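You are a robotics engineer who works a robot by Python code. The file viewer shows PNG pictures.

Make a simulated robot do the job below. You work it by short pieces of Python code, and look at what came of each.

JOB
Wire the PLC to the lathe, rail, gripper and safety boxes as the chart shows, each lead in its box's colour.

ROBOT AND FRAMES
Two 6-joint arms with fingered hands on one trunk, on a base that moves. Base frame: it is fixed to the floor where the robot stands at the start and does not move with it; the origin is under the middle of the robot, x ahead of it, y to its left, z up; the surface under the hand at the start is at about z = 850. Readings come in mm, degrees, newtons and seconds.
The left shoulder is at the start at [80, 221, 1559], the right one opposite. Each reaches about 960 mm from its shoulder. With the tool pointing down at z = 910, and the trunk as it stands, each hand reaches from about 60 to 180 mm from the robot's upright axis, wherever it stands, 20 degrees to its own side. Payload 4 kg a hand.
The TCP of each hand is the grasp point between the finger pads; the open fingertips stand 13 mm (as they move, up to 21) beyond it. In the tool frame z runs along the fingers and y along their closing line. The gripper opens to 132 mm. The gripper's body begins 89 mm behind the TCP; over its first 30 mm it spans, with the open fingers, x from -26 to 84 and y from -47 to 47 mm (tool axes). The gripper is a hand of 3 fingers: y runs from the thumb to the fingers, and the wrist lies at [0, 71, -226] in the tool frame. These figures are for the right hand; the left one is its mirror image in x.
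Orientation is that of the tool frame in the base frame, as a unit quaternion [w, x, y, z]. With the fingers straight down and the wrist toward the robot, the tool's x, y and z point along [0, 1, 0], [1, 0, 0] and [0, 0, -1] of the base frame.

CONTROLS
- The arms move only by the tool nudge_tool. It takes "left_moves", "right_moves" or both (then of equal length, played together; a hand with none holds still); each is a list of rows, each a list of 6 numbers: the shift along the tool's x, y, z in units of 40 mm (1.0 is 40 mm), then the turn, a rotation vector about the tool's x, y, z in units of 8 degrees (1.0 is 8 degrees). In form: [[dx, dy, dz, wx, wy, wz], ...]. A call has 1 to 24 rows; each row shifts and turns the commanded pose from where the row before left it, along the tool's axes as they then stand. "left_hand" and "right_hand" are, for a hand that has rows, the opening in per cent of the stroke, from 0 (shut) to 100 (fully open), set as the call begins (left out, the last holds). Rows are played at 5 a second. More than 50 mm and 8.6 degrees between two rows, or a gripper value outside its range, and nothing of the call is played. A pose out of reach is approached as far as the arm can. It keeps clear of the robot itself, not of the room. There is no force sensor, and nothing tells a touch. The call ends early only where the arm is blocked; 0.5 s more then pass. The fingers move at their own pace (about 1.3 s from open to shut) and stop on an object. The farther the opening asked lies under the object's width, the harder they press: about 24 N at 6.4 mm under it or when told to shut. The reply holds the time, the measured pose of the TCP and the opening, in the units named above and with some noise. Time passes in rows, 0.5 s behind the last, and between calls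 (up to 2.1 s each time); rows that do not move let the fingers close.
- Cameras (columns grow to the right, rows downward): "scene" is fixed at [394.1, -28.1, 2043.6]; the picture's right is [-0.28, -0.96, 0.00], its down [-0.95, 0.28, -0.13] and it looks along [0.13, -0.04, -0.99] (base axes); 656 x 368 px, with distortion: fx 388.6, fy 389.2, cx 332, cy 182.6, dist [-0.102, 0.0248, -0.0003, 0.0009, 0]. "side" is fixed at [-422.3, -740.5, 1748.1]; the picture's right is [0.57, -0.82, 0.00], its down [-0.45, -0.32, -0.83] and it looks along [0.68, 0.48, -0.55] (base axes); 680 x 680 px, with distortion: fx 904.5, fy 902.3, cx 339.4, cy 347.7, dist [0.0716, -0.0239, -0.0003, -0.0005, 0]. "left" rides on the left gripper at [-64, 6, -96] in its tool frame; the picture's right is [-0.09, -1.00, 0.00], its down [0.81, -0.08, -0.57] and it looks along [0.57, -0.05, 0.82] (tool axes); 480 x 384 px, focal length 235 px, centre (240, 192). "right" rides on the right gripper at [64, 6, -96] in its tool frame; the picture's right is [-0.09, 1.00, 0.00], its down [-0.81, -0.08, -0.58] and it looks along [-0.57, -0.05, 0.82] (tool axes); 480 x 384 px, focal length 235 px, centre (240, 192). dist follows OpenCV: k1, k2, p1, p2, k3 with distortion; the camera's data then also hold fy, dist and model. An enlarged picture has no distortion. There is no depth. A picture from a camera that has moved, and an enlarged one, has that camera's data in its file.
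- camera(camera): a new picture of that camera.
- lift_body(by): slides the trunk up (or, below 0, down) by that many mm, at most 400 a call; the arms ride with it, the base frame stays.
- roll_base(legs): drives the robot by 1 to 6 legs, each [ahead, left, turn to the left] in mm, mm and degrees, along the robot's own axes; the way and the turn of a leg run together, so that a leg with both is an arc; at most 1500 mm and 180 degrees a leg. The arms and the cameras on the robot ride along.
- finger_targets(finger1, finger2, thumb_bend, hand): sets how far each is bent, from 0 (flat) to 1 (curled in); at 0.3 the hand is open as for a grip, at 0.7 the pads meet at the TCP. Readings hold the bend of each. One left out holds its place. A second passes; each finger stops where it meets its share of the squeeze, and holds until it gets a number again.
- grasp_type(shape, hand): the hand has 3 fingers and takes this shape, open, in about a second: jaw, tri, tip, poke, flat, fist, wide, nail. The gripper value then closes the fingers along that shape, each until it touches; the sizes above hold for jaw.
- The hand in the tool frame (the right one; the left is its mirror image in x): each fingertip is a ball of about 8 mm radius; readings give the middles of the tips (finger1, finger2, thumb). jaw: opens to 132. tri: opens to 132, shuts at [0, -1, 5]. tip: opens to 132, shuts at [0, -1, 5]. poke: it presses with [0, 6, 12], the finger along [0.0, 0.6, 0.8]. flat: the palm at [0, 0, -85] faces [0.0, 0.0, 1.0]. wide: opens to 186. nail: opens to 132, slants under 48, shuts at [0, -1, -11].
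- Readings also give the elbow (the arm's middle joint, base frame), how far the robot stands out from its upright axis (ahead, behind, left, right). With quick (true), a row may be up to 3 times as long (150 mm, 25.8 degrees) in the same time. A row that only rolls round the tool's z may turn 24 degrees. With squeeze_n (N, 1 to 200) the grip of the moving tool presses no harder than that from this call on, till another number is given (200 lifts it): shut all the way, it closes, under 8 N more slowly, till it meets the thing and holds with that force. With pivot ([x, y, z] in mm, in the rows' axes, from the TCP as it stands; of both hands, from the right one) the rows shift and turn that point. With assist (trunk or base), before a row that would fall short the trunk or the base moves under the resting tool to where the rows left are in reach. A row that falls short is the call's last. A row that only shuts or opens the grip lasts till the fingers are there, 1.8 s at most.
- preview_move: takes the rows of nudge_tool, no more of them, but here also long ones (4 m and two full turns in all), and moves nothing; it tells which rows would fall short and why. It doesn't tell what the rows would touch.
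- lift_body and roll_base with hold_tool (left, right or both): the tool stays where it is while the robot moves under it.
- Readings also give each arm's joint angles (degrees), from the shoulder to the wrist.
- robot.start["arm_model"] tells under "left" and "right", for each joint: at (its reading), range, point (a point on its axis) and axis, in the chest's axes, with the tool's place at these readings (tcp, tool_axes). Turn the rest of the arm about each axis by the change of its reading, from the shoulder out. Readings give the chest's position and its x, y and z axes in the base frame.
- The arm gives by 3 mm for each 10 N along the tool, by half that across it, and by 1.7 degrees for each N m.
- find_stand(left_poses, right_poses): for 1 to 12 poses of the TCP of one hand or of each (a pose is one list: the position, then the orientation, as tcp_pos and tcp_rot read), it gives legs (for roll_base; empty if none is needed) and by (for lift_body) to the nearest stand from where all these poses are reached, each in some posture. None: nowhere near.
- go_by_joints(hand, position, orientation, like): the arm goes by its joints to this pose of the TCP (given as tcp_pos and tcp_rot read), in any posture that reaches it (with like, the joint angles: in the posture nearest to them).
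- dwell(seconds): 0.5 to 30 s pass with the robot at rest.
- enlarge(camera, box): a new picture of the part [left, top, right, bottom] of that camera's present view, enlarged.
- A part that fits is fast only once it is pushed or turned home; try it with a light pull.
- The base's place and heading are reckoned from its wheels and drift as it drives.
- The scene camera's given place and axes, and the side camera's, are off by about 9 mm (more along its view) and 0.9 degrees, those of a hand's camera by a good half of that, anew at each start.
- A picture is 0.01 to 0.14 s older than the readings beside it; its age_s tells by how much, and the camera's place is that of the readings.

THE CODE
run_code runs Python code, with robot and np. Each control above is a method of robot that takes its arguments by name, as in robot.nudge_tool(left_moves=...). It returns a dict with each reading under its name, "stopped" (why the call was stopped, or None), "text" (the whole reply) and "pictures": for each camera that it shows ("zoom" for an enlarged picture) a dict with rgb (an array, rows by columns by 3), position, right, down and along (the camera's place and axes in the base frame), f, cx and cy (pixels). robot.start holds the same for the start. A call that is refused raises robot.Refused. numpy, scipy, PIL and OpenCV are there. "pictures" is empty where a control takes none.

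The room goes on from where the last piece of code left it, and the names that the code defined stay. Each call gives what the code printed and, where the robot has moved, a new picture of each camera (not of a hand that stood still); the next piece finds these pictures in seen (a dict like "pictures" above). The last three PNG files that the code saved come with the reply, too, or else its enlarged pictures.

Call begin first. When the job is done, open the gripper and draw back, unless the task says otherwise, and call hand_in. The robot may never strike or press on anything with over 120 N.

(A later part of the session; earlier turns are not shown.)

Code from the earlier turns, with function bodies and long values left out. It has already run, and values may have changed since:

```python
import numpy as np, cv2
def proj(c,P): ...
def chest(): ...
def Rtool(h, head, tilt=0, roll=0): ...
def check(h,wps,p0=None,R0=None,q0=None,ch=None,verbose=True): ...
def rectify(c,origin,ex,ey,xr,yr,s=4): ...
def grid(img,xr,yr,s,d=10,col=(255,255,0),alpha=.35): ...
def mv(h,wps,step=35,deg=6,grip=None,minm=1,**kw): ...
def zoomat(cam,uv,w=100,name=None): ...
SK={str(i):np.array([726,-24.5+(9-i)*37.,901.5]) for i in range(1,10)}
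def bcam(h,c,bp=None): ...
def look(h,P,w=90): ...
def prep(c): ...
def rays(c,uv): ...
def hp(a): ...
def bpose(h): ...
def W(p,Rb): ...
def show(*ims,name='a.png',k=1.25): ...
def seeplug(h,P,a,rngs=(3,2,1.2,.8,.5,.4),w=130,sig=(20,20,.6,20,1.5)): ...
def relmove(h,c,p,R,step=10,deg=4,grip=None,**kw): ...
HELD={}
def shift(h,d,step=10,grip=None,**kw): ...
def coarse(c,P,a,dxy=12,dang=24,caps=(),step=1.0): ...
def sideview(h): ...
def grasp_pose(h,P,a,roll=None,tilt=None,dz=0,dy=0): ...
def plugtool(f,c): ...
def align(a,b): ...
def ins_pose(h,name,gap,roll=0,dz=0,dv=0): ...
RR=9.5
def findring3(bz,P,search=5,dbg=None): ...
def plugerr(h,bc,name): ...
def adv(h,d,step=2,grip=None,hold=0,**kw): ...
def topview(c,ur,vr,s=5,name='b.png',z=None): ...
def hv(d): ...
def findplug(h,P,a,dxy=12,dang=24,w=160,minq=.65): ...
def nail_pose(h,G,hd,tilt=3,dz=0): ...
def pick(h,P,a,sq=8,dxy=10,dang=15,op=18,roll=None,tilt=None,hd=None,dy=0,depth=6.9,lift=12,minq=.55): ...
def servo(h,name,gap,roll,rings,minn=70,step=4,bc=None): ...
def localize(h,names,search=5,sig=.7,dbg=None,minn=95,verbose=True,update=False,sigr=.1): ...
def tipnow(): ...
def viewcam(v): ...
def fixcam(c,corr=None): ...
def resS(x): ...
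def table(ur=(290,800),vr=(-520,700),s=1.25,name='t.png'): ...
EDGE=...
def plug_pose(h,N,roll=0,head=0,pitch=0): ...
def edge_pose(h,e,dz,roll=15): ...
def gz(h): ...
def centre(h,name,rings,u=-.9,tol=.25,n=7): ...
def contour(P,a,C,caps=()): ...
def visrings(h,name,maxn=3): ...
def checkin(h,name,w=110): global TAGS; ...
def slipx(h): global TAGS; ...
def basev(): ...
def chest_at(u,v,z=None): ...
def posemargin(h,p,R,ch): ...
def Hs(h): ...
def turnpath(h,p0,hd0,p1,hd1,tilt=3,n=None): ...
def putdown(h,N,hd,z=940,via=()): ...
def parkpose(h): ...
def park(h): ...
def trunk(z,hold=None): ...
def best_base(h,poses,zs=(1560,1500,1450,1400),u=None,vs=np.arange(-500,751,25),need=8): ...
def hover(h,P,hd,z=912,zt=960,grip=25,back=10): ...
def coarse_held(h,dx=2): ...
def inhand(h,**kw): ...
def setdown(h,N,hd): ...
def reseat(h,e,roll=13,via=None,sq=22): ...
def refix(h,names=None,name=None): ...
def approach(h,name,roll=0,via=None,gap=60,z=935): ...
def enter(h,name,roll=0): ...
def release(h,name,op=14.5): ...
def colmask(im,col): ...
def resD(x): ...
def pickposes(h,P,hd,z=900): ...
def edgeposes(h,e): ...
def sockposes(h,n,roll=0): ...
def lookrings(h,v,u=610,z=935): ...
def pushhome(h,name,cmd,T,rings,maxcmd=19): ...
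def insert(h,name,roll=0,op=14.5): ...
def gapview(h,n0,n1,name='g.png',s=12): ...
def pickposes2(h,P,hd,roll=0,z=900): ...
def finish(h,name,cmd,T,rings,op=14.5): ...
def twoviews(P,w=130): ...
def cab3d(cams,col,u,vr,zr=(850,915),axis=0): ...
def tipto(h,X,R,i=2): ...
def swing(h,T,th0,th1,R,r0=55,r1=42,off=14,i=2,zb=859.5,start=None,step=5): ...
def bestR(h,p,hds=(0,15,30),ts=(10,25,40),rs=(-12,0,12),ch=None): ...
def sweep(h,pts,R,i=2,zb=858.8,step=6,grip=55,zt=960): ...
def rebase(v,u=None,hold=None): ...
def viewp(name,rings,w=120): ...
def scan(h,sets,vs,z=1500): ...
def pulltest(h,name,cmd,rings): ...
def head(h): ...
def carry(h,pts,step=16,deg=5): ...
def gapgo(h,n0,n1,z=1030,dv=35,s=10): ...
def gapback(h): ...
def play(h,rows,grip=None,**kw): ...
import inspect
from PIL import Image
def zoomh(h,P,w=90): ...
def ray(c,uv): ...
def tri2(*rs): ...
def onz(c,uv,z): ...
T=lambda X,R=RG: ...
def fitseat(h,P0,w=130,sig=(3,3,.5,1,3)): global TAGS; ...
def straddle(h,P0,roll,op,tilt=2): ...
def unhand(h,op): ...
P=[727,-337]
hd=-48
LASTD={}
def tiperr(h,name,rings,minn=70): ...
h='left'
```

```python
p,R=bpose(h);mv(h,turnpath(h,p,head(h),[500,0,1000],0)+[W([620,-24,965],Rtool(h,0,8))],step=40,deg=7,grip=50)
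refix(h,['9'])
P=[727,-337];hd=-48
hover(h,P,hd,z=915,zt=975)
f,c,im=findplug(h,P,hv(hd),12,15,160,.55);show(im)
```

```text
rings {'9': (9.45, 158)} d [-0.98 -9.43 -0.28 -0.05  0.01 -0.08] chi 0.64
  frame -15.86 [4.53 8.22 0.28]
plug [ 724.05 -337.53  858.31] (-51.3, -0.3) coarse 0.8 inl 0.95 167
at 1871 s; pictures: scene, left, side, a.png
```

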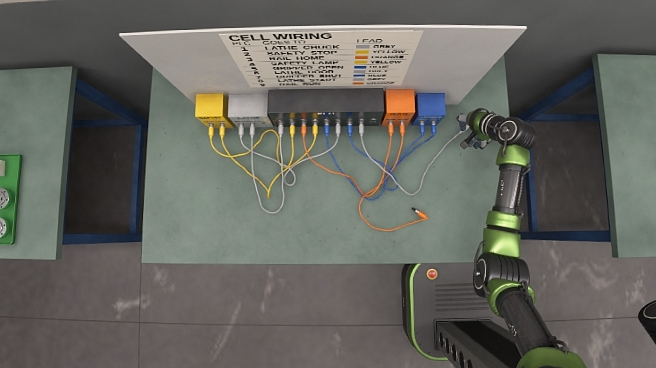

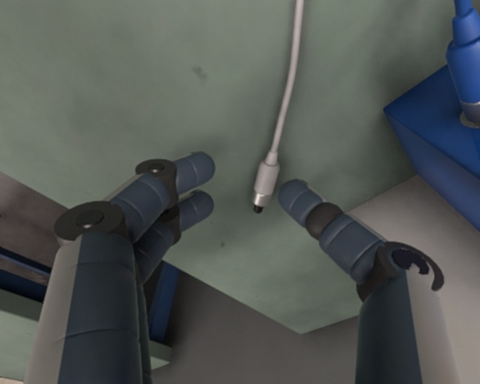

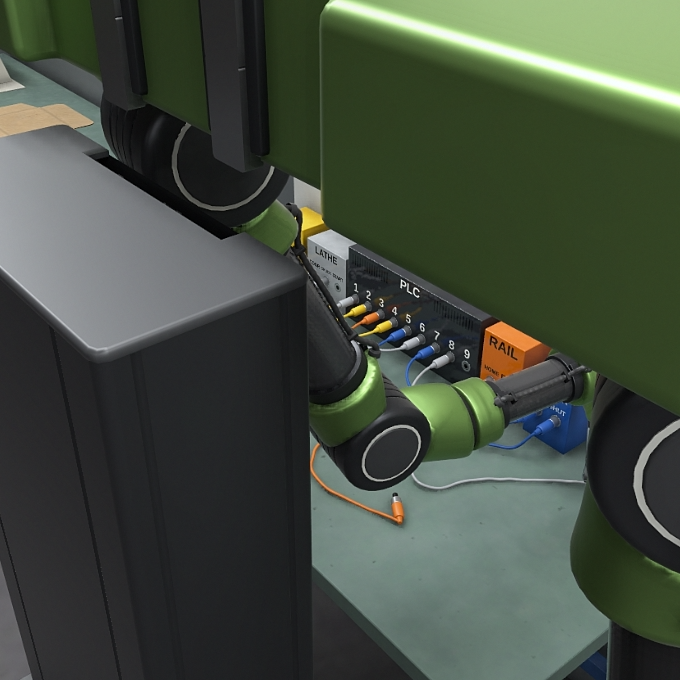

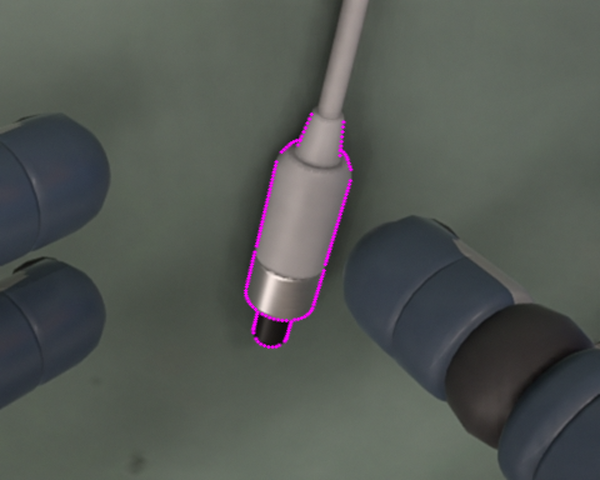

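```python
pick(h,f['P'],f['a'],sq=6,op=18,lift=12)
reseat(h,'GRIPR',via=[([655,-300,945],-25)])
```

```text
plug [ 723.98 -337.52  858.25] (-51.3, -0.4) coarse 0.83 inl 0.96 163
plug [ 724.44 -336.92  857.7 ] (-51.3, -0.5) coarse 0.91 inl 0.99 161
plug [ 723.86 -337.13  858.06] (-51.3, -0.3) coarse 0.85 inl 0.98 161
 in tool [22.67 -0.27  8.46] [ 0.   -0.37  7.01] err [ 0.24 -0.08  0.25]
held: nut [22.56 -0.56  8.84] tip [34.54 -0.49  9.54] yaw 0.4 pitch 3.4 inl 0.93 106 w 9.5
[[-12.5, 12.0, 5.4], [12.1, 12.4, 4.5], [-0.3, -15.1, 4.4]]
held: nut [22.54 -0.54  8.68] tip [34.52 -0.47  9.35] yaw 0.4 pitch 3.2 inl 0.92 108 w 9.5
  push 5 gz 5.51 q 0.97 w 10.5
  push 6 gz 5.28 q 0.97 w 11.3
  push 7 gz 5.11 q 0.97 w 11.3
  push 8 gz 4.94 q 0.95 w 11.4
  push 9 gz 4.91 q 0.94 w 11.4
  push 10 gz 4.7 q 0.98 w 11.7
  push 11 gz 4.67 q 0.97 w 11.6
held: nut [22.34 -0.39  6.53] tip [34.32 -0.39  7.25] yaw 0.0 pitch 3.5 inl 0.92 100 w 11.3
  gz 5.18 [[-12.3, 11.2, 4.2], [11.6, 12.4, 5.5], [0.2, -14.3, 3.5]]
at 1893 s; pictures: scene, left, side, a.png, r.png
```

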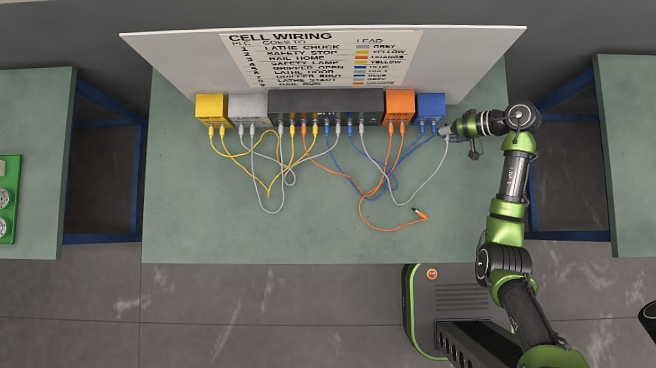

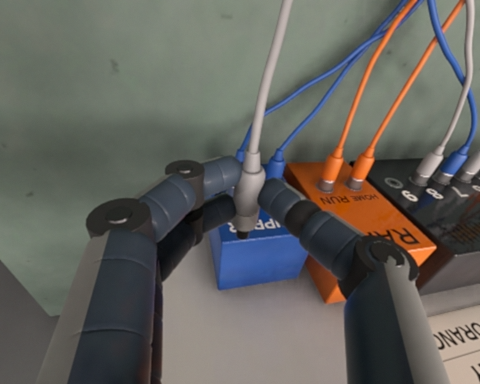

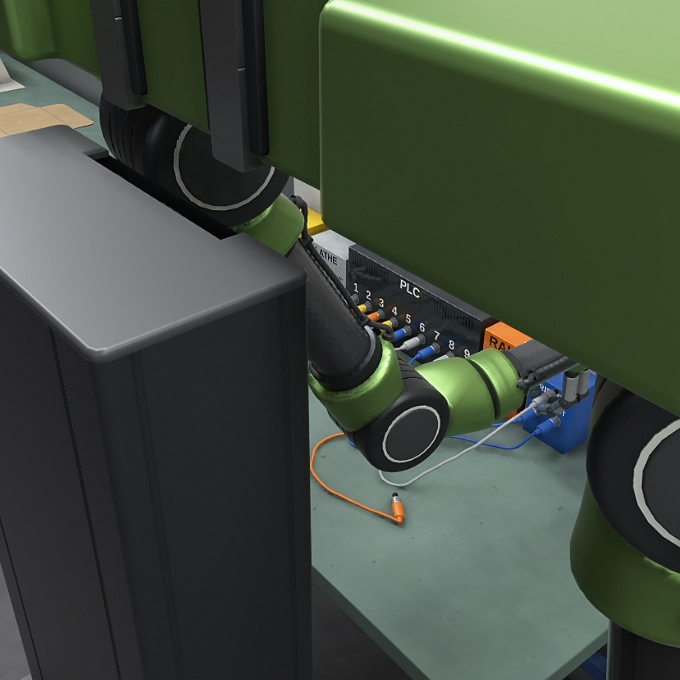

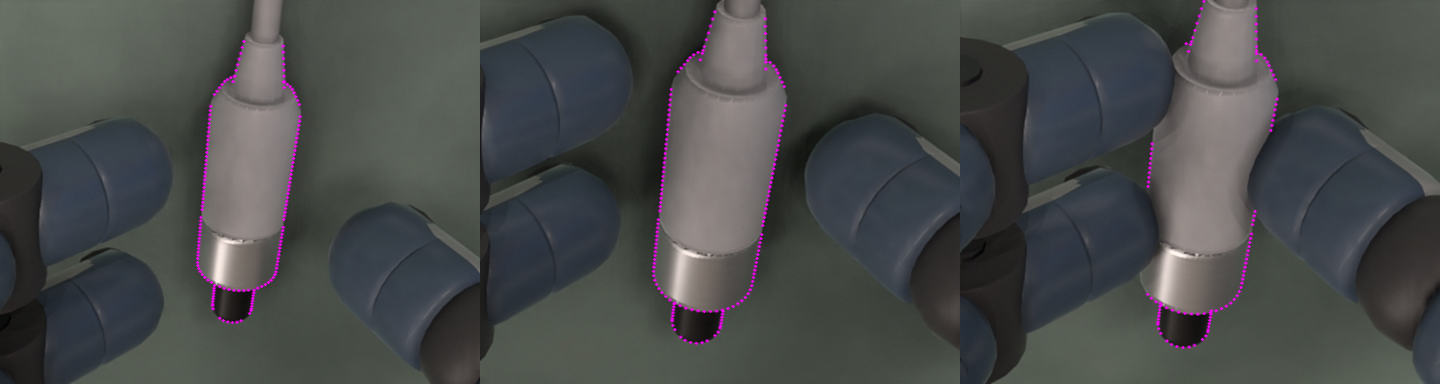

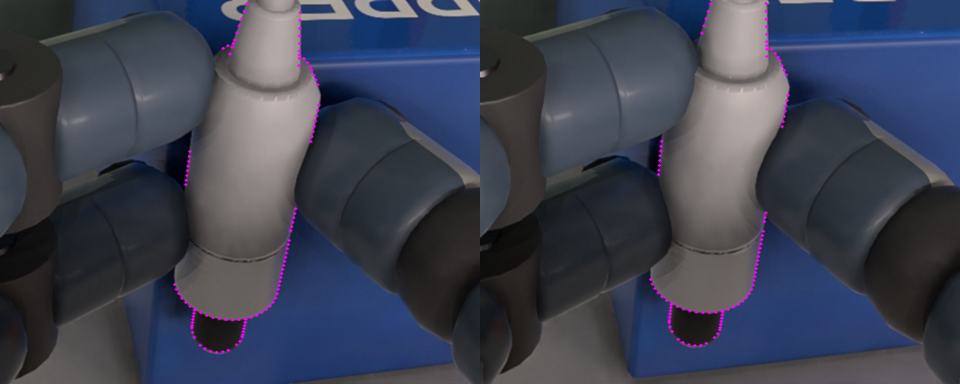

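```python
print(EDGE['GRIPR'])
im=inhand(h,sx=.25);print(gz(h))
c=look(h,np.array([750,EDGE['GRIPR'][0],EDGE['GRIPR'][1]]),200)
xr=(205,265);ur=(715,800)
Image.fromarray(grid(rectify(c,[0,0,EDGE['GRIPR'][1]],[0,-1,0],[1,0,0],xr,ur,8),xr,ur,8,d=5,alpha=.25)).save('g.png')
```

```text
(-231, 958.5, -1)
held: nut [22.46 -0.81  6.28] tip [34.45 -0.84  6.76] yaw -0.1 pitch 2.3 inl 0.94 99 w 11.0
5.367848698404114
at 1894 s; pictures: scene, side, g.png
```

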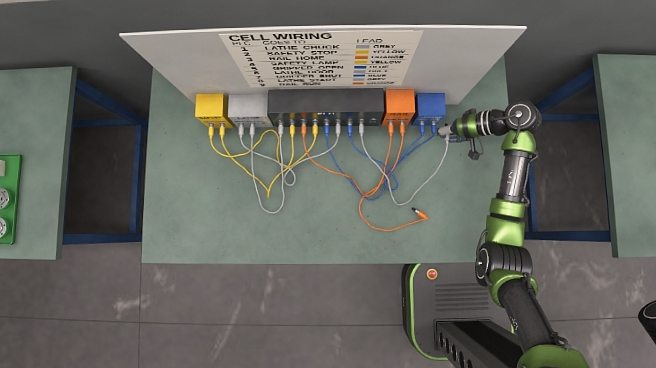

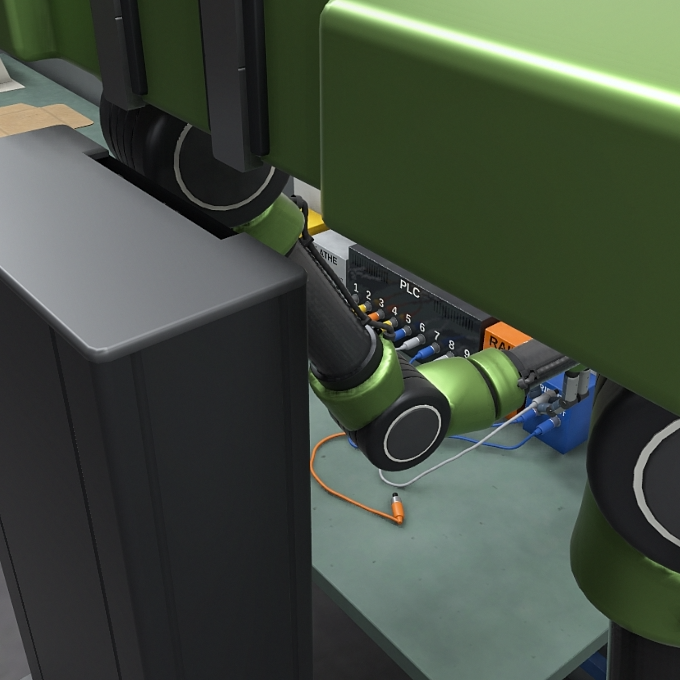

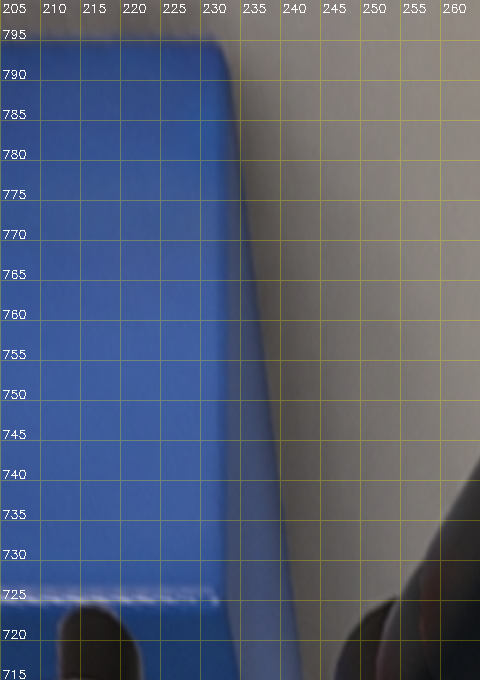

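```python
EDGE['GRIPR2']=(-234.0,958.5,-1)
reseat(h,'GRIPR2',roll=12)
```

```text
held: nut [22.37 -0.85  6.23] tip [34.36 -0.86  6.74] yaw -0.0 pitch 2.4 inl 0.91 95 w 11.0
  push 5 gz 4.68 q 0.94 w 12.2
  push 6 gz 4.82 q 0.94 w 11.9
  push 7 gz 4.61 q 0.94 w 11.8
  push 8 gz 3.39 q 0.95 w 11.9
held: nut [22.48 -0.85  5.38] tip [34.45 -1.02  6.19] yaw -0.8 pitch 3.9 inl 0.93 100 w 11.3
  gz 3.86 [[-12.2, 11.0, 4.2], [12.2, 11.9, 5.0], [0.8, -13.7, 3.2]]
at 1905 s; pictures: scene, left, side, r.png
```

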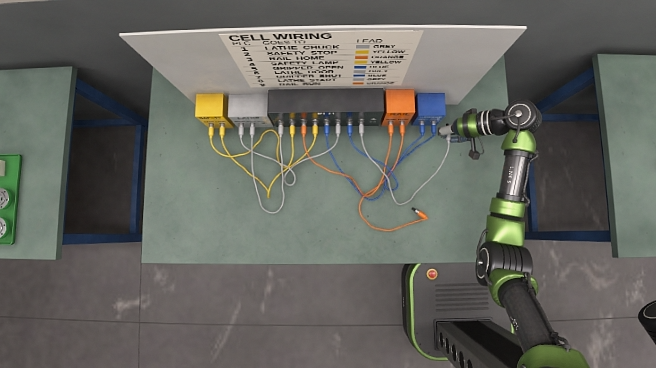

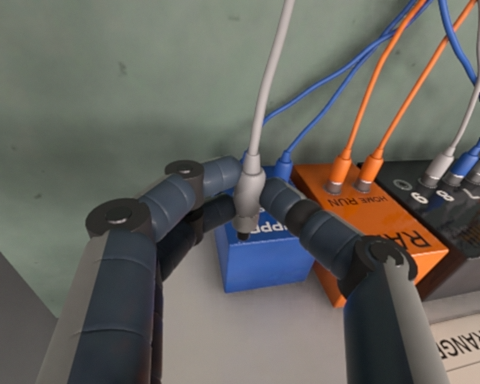

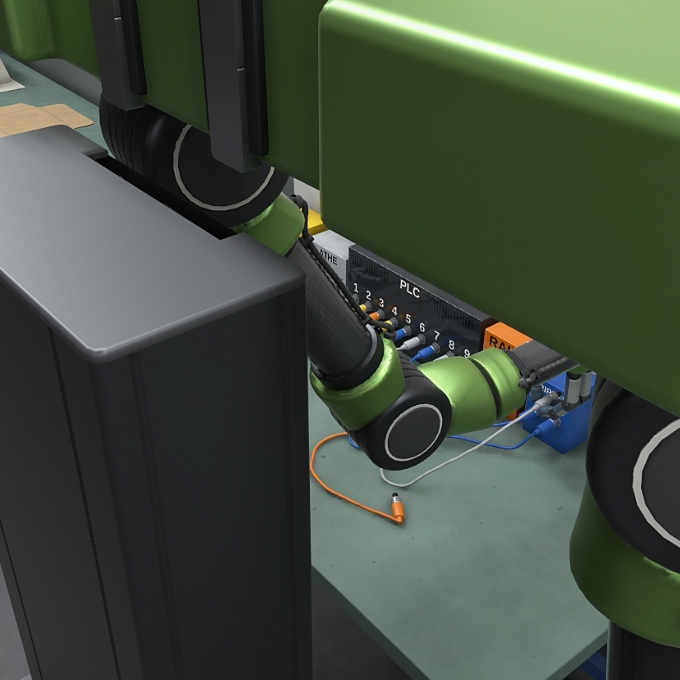

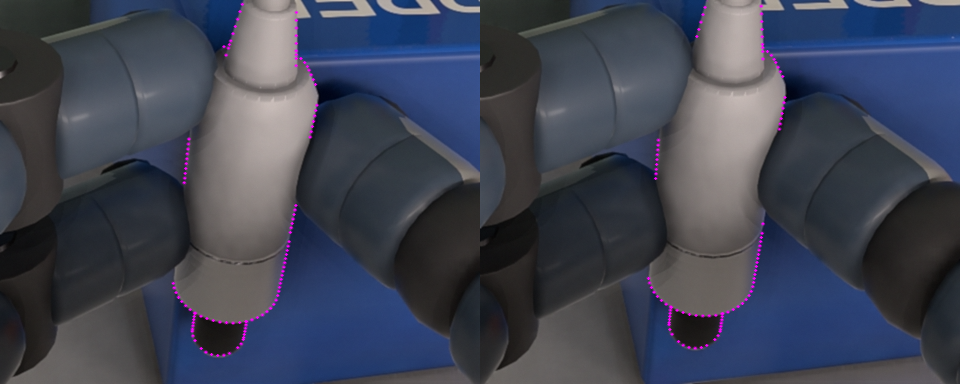

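```python
p,R=bpose(h)
wp=[W([660,-220,1040],Rtool(h,0,3,6)),W([665,-140,1090],Rtool(h,0,3,3)),W([665,-60,1100],Rtool(h,0,3,0))];print(check(h,wp))
mv(h,wp,step=14,deg=4)
im=inhand(h,sx=.25);print(gz(h))
```

```text
left worst margin (9.2, 5, array([ 579.27, -383.79, 1040.  ])) jump 3.2 end q [  12.51   30.74    0.     87.16  -38.95 -101.34 -115.63]
(9.2, array([  12.51,   30.74,    0.  ,   87.16,  -38.95, -101.34, -115.63]))
held: nut [22.68 -1.19  5.38] tip [34.66 -1.43  5.99] yaw -1.1 pitch 2.9 inl 0.95 102 w 10.6
4.225118257843242
at 1909 s; pictures: scene, left, side, 3697_zoom.png
```

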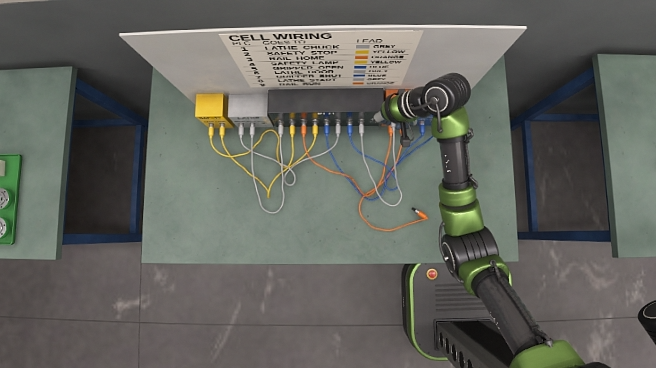

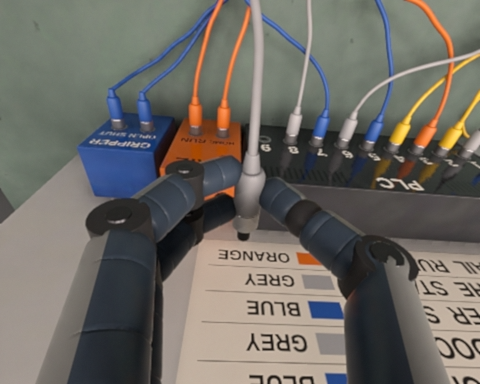

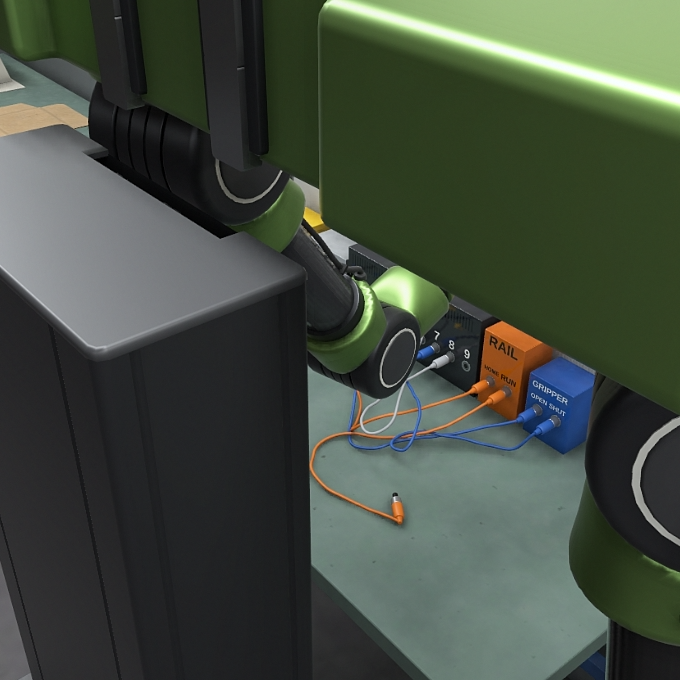

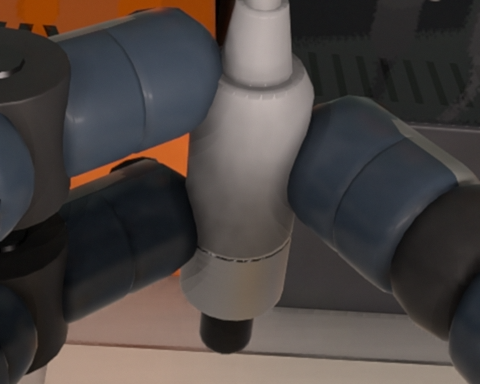

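```python
for v in(-350,-240):
    rebase(v);im=inhand(h,sx=.25);print(gz(h),bpose(h)[0])
```

```text
base [  50.36 -352.58 1500.6 ] [-45.7, -339.4, -15.4] None
held: nut [22.64 -1.53  5.13] tip [34.63 -1.79  5.7 ] yaw -1.2 pitch 2.7 inl 0.93 102 w 11.1
4.043348606879987 [ 663.46   63.22 1098.1 ]
base [  49.96 -245.1  1500.2 ] [-18.0, -236.0, -15.9] None
held: nut [22.65 -1.7   5.18] tip [34.62 -1.89  5.86] yaw -0.9 pitch 3.2 inl 0.95 98 w 11.7
3.9147637688174264 [ 665.99  168.83 1098.1 ]
at 1915 s; pictures: scene, right, left, side, 3701_zoom.png, 3704_zoom.png
```

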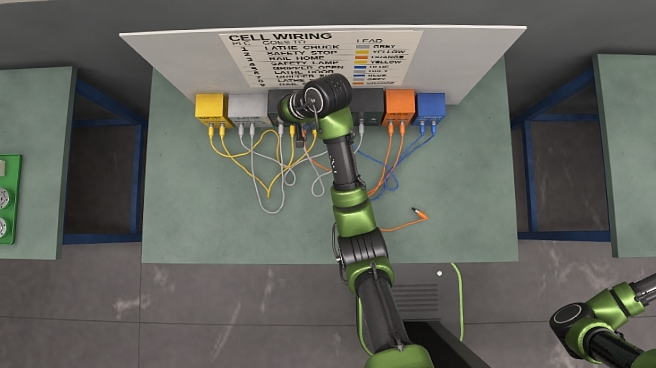

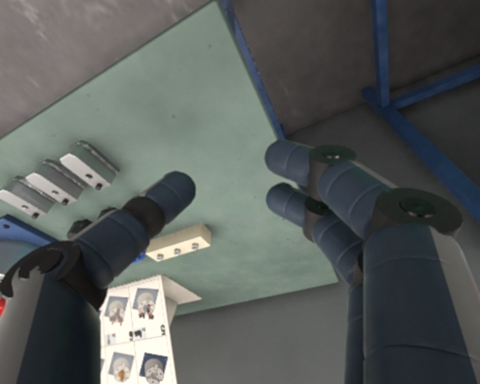

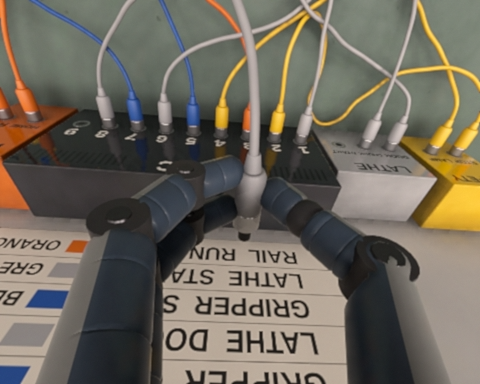

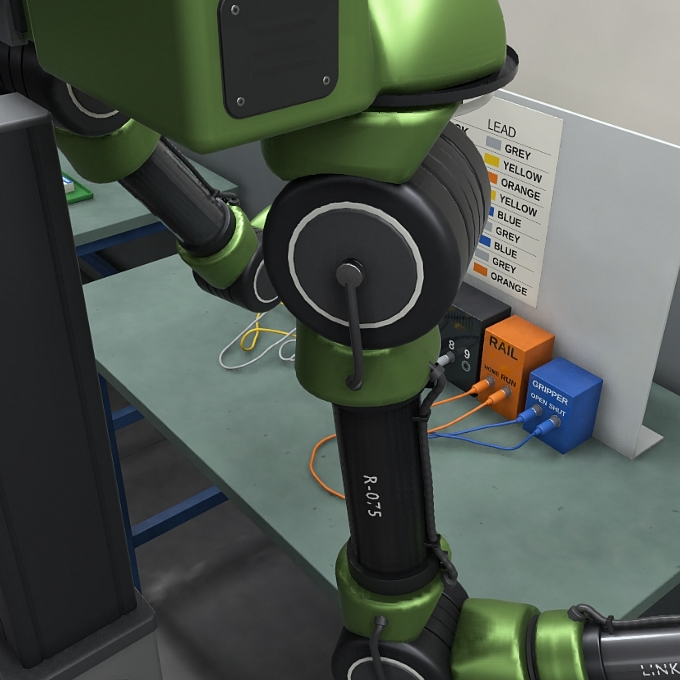

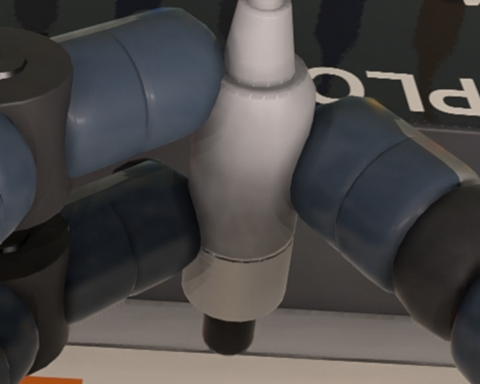

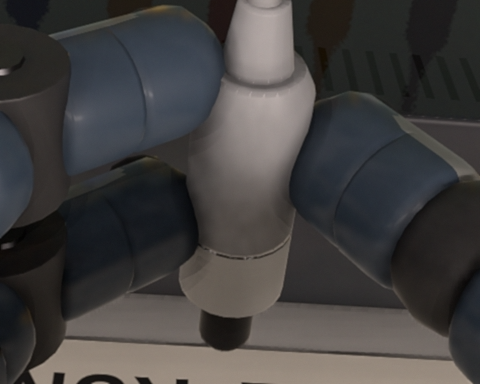

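```python
wp=[W([660,70,1030],Rtool(h,0,3,4))];print(check(h,wp));mv(h,wp,step=14,deg=4)
for v in(-130,-15):
    rebase(v);im=inhand(h,sx=.25);print(gz(h),bpose(h)[0])
scan(h,{'START':sockposes(h,'START',9)},[-50,-15,20],1500)
```

```text
left worst margin (13.6, 5, array([ 686.62,  -24.75, 1088.37])) jump 2.2 end q [   0.29   24.17    0.     84.94  -44.98 -101.02 -101.92]
(13.6, array([   0.29,   24.17,    0.  ,   84.94,  -44.98, -101.02, -101.92]))
base [  50.56 -135.25 1499.1 ] [13.2, -135.7, -15.5] None
held: nut [22.62 -1.8   5.17] tip [34.59 -2.03  5.95] yaw -1.1 pitch 3.7 inl 0.93 100 w 11.8
3.6978980458687647 [ 658.71  180.9  1030.3 ]
base [  48.17  -16.69 1500.3 ] [44.8, -17.6, -15.2] None
held: nut [22.8  -1.87  5.27] tip [34.78 -2.13  5.93] yaw -1.2 pitch 3.1 inl 0.94 99 w 11.8
4.024503377693687 [ 657.59  298.99 1031.  ]
START [(-50, 26), (-15, 23), (20, 20)]
at 1923 s; pictures: scene, right, left, side, 3709_zoom.png, 3712_zoom.png
```

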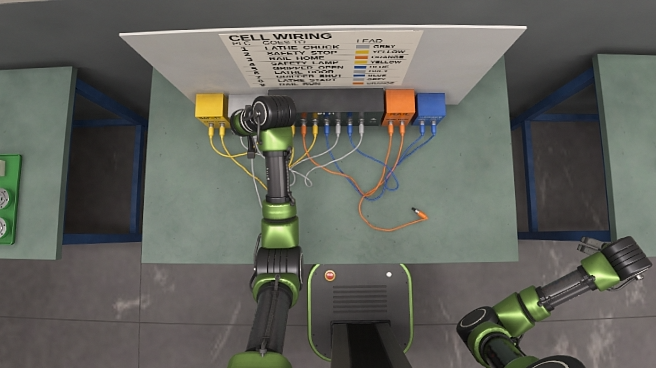

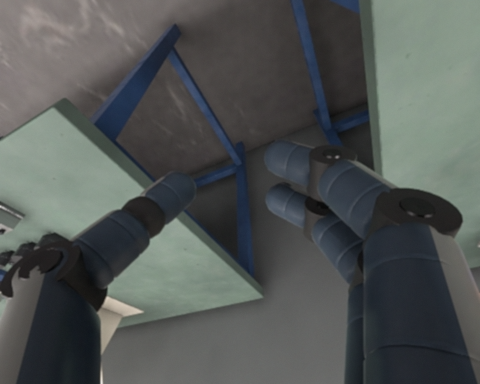

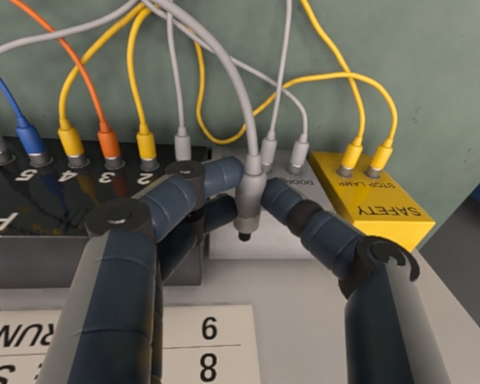

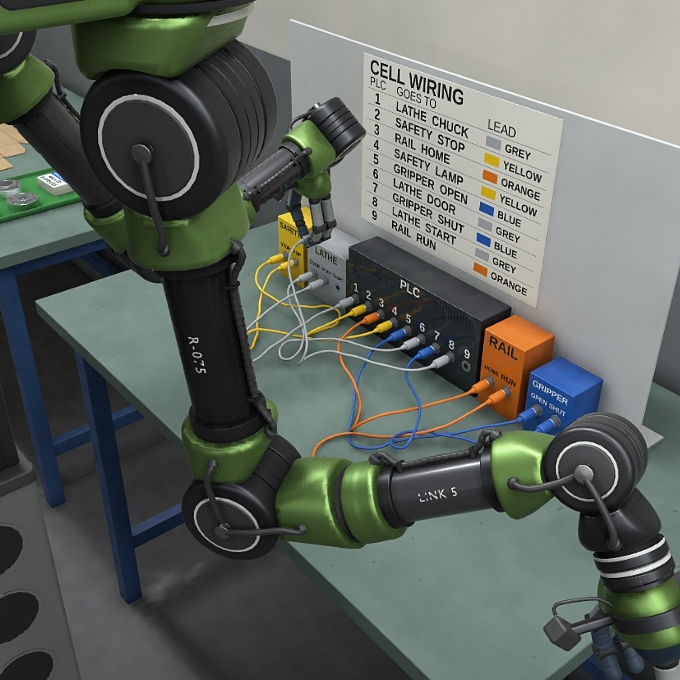

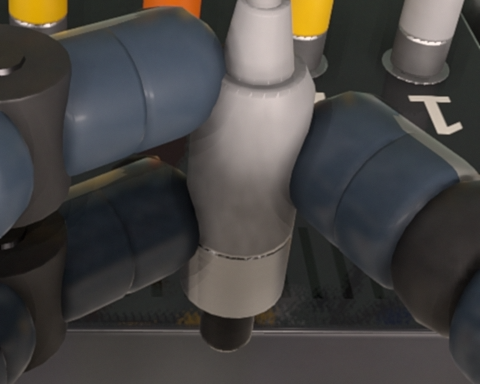

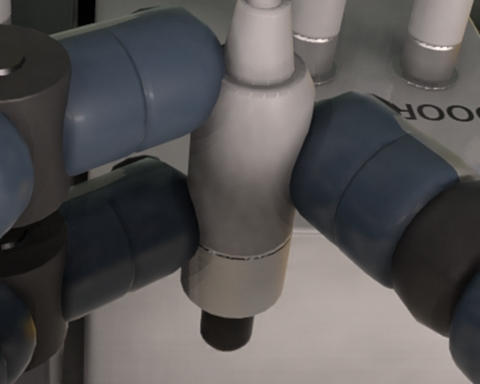

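```python
mv(h,[W([625,305,990],Rtool(h,0,3,9)),W([618,303,958],Rtool(h,0,3,9))],step=14,deg=4)
refix(h,['START'])
im=inhand(h,sx=.25);print(gz(h))
```

```text
rings {'START': (9.28, 157)} d [-4.14  5.71  2.31  0.03 -0.    0.05] chi 0.5
  frame -15.91 [ 6.83  2.22 -2.31]
held: nut [22.69 -2.26  5.83] tip [34.66 -2.51  6.65] yaw -1.2 pitch 3.9 inl 0.85 99 w 10.7
4.290413252005489
at 1926 s; pictures: scene, left, side, 3717_zoom.png, 3720_zoom.png
```

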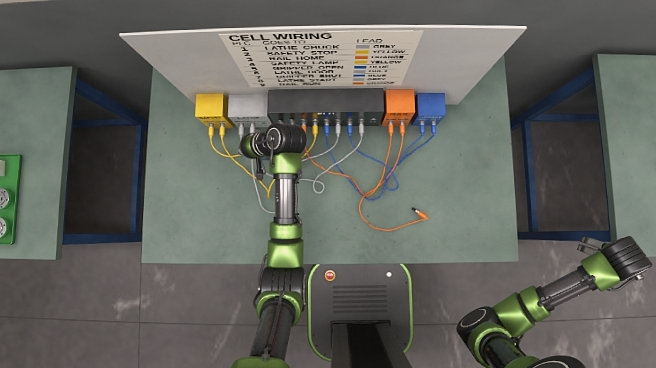

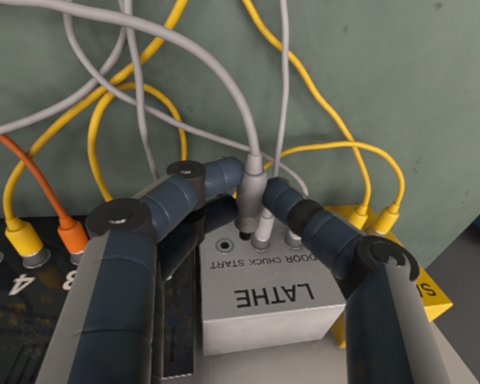

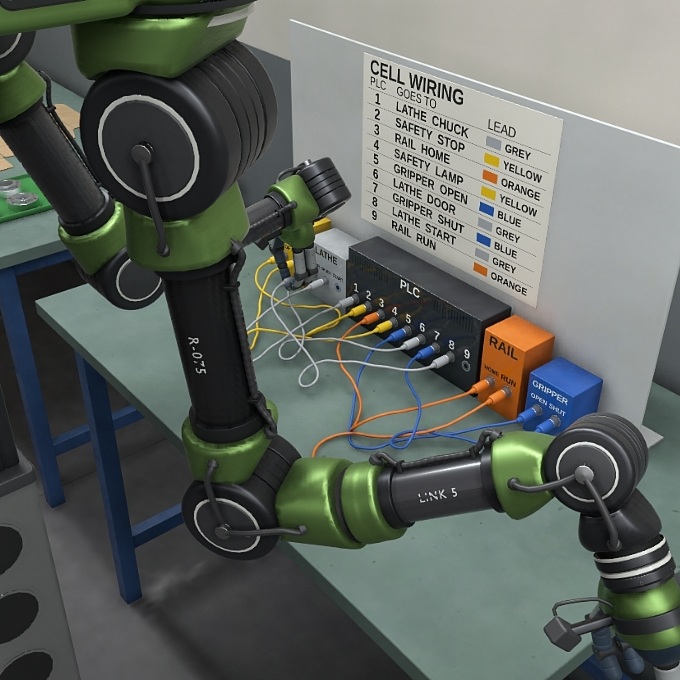

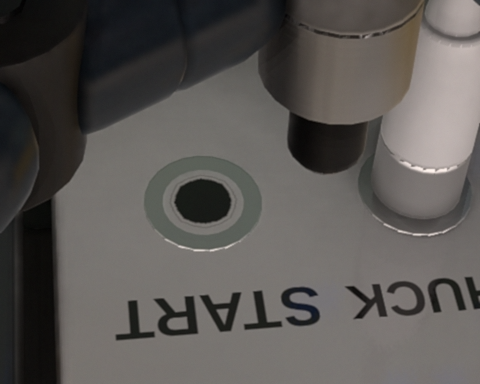

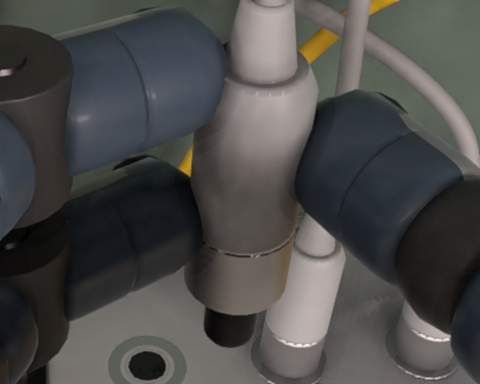

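```python
src=inspect.getsource(localize)
src=src.replace("r=list(d/sig)+","r=list(d/np.array([sig,sig,LOC['sz'] or sig]))+").replace("(f['r']*k-RR)/(.03*w)","(f['r']*k-RR)/(LOC['wr']*w)").replace("if update: BF","bc['rk']=[float(f['r']) for n,f in obs]\n    if update: BF")
LOC=dict(sz=.3,wr=.15);exec(src,globals());print(RR)
for i in range(2): refix(h,['START'])
for i in range(2): bc,d=localize(h,['START'])
```

```text
9.5
rings {'START': (9.5, 157)} d [ 2.46  0.42  0.05  0.   -0.13  0.  ] chi 0.37
  frame -15.92 [ 4.34  2.54 -0.05]
rings {'START': (9.37, 158)} d [ 0.15 -0.03  0.04  0.   -0.1  -0.  ] chi 0.34
  frame -15.92 [ 4.2   2.61 -0.04]
rings {'START': (9.36, 158)} d [ 0.19  0.01  0.09  0.   -0.02  0.  ] chi 0.37
rings {'START': (9.36, 157)} d [ 0.2   0.02  0.08  0.   -0.02  0.  ] chi 0.36
at 1927 s; pictures: scene, side, 3728_zoom.png, 3731_zoom.png, 3733_zoom.png
```

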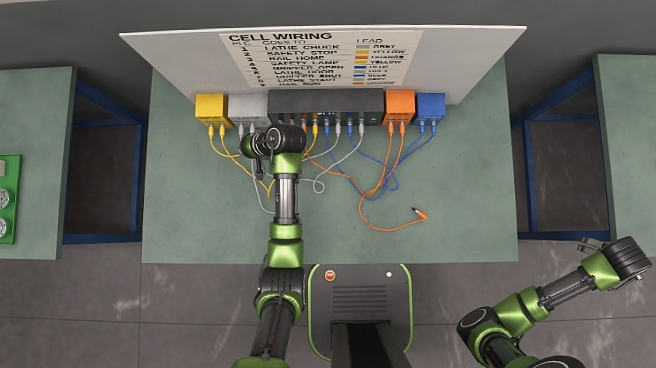

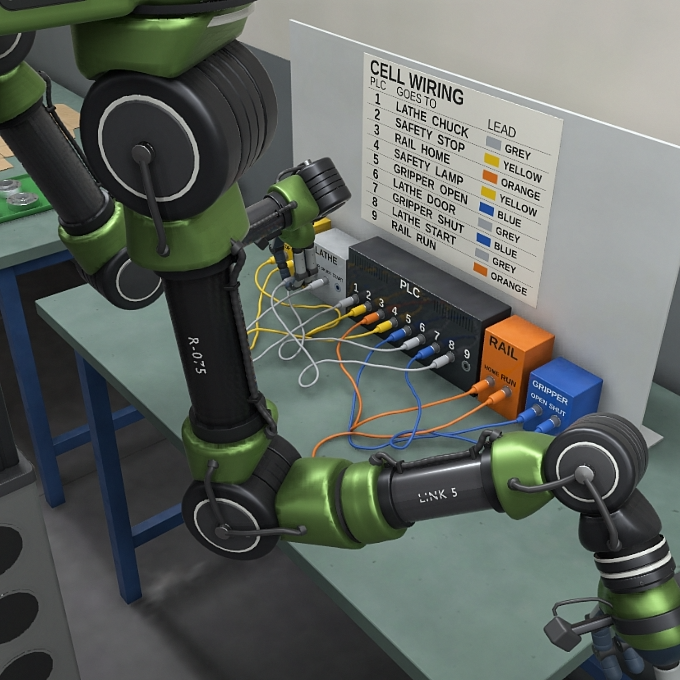

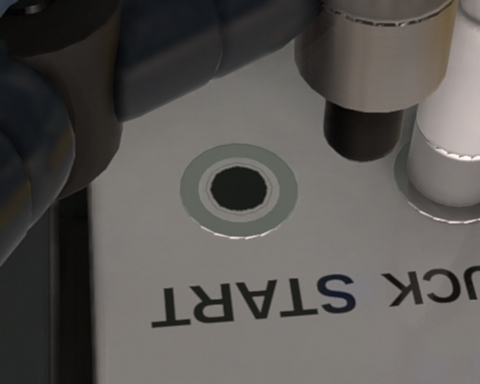

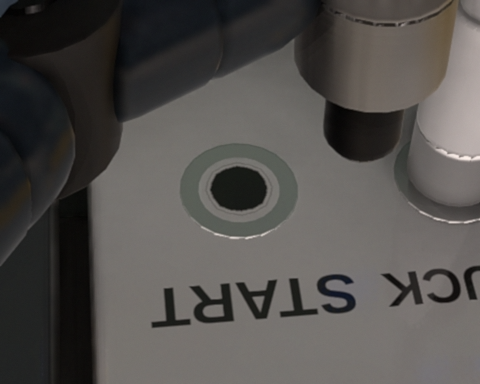

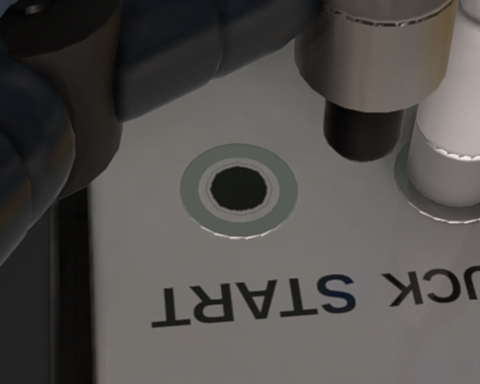

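```python
im=approach(h,'START',roll=9,z=950,gap=31);bc,d=localize(h,['START'],minn=60);plugerr(h,bc,'START');show(im)
```

```text
held: nut [22.92 -2.42  6.05] tip [34.89 -2.71  6.78] yaw -1.4 pitch 3.5 inl 0.91 97 w 10.7
  gz 4.66
no rings
nut-socket [-31.68   0.82  10.82] tip-socket [-19.68   0.86  10.87] axis (0.2, 0.2)
at 1929 s; pictures: scene, left, side, a.png
```

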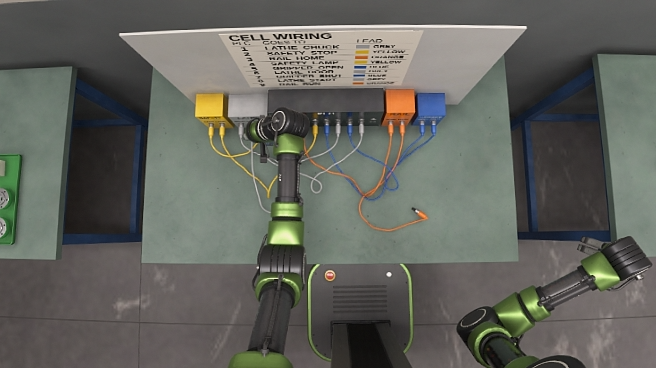

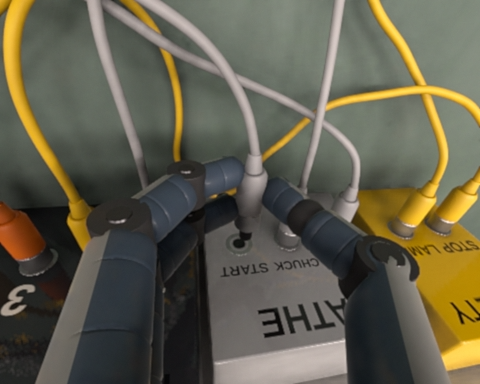

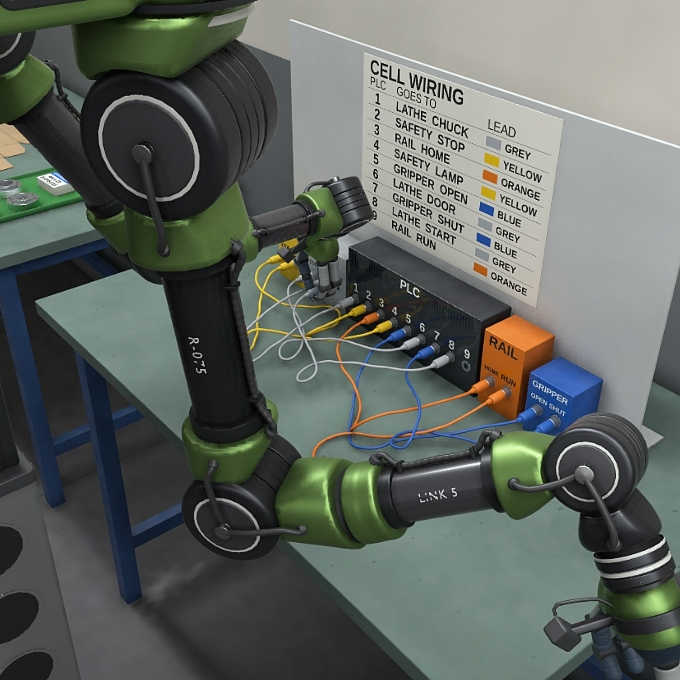

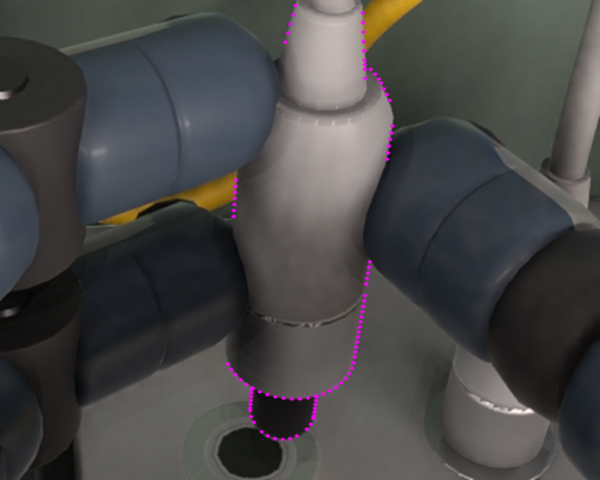

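```python
ip,iR=ins_pose(h,'START',30,9);mv(h,[W(ip,iR)],step=6,deg=4)
im=inhand(h,sx=.15,w=130);print(gz(h))
ds=[]
for i in range(3):
    bc,d=localize(h,['START'],minn=60);ds.append(d)
plugerr(h,bc,'START')
def face(h,bc,n,vr,zr,s=8,w=120):
    P=SK[n]+[0,np.mean(vr),np.mean(zr)];z=bcam(h,zoomat(h,proj(bc,P),w),(bc['tp'],bc['tR']))
    return rectify(z,SK[n],[0,-1,0],[0,0,1],(-vr[1],-vr[0]),zr,s)
ref=face(h,bc,'START',(-28,42),(-14,36),w=140)
Image.fromarray(grid(ref,(-42,28),(-14,36),8,d=5,alpha=.2)).resize((1120,800)).save('g.png')
```

```text
held: nut [22.93 -2.15  6.32] tip [34.9  -2.44  7.09] yaw -1.4 pitch 3.7 inl 0.93 98 w 10.4
4.835781782040673
no rings
no rings
no rings
nut-socket [-28.45  -0.94   0.06] tip-socket [-16.45  -1.     0.03] axis (-0.3, -0.2)
at 1930 s; pictures: scene, left, side, g.png
```

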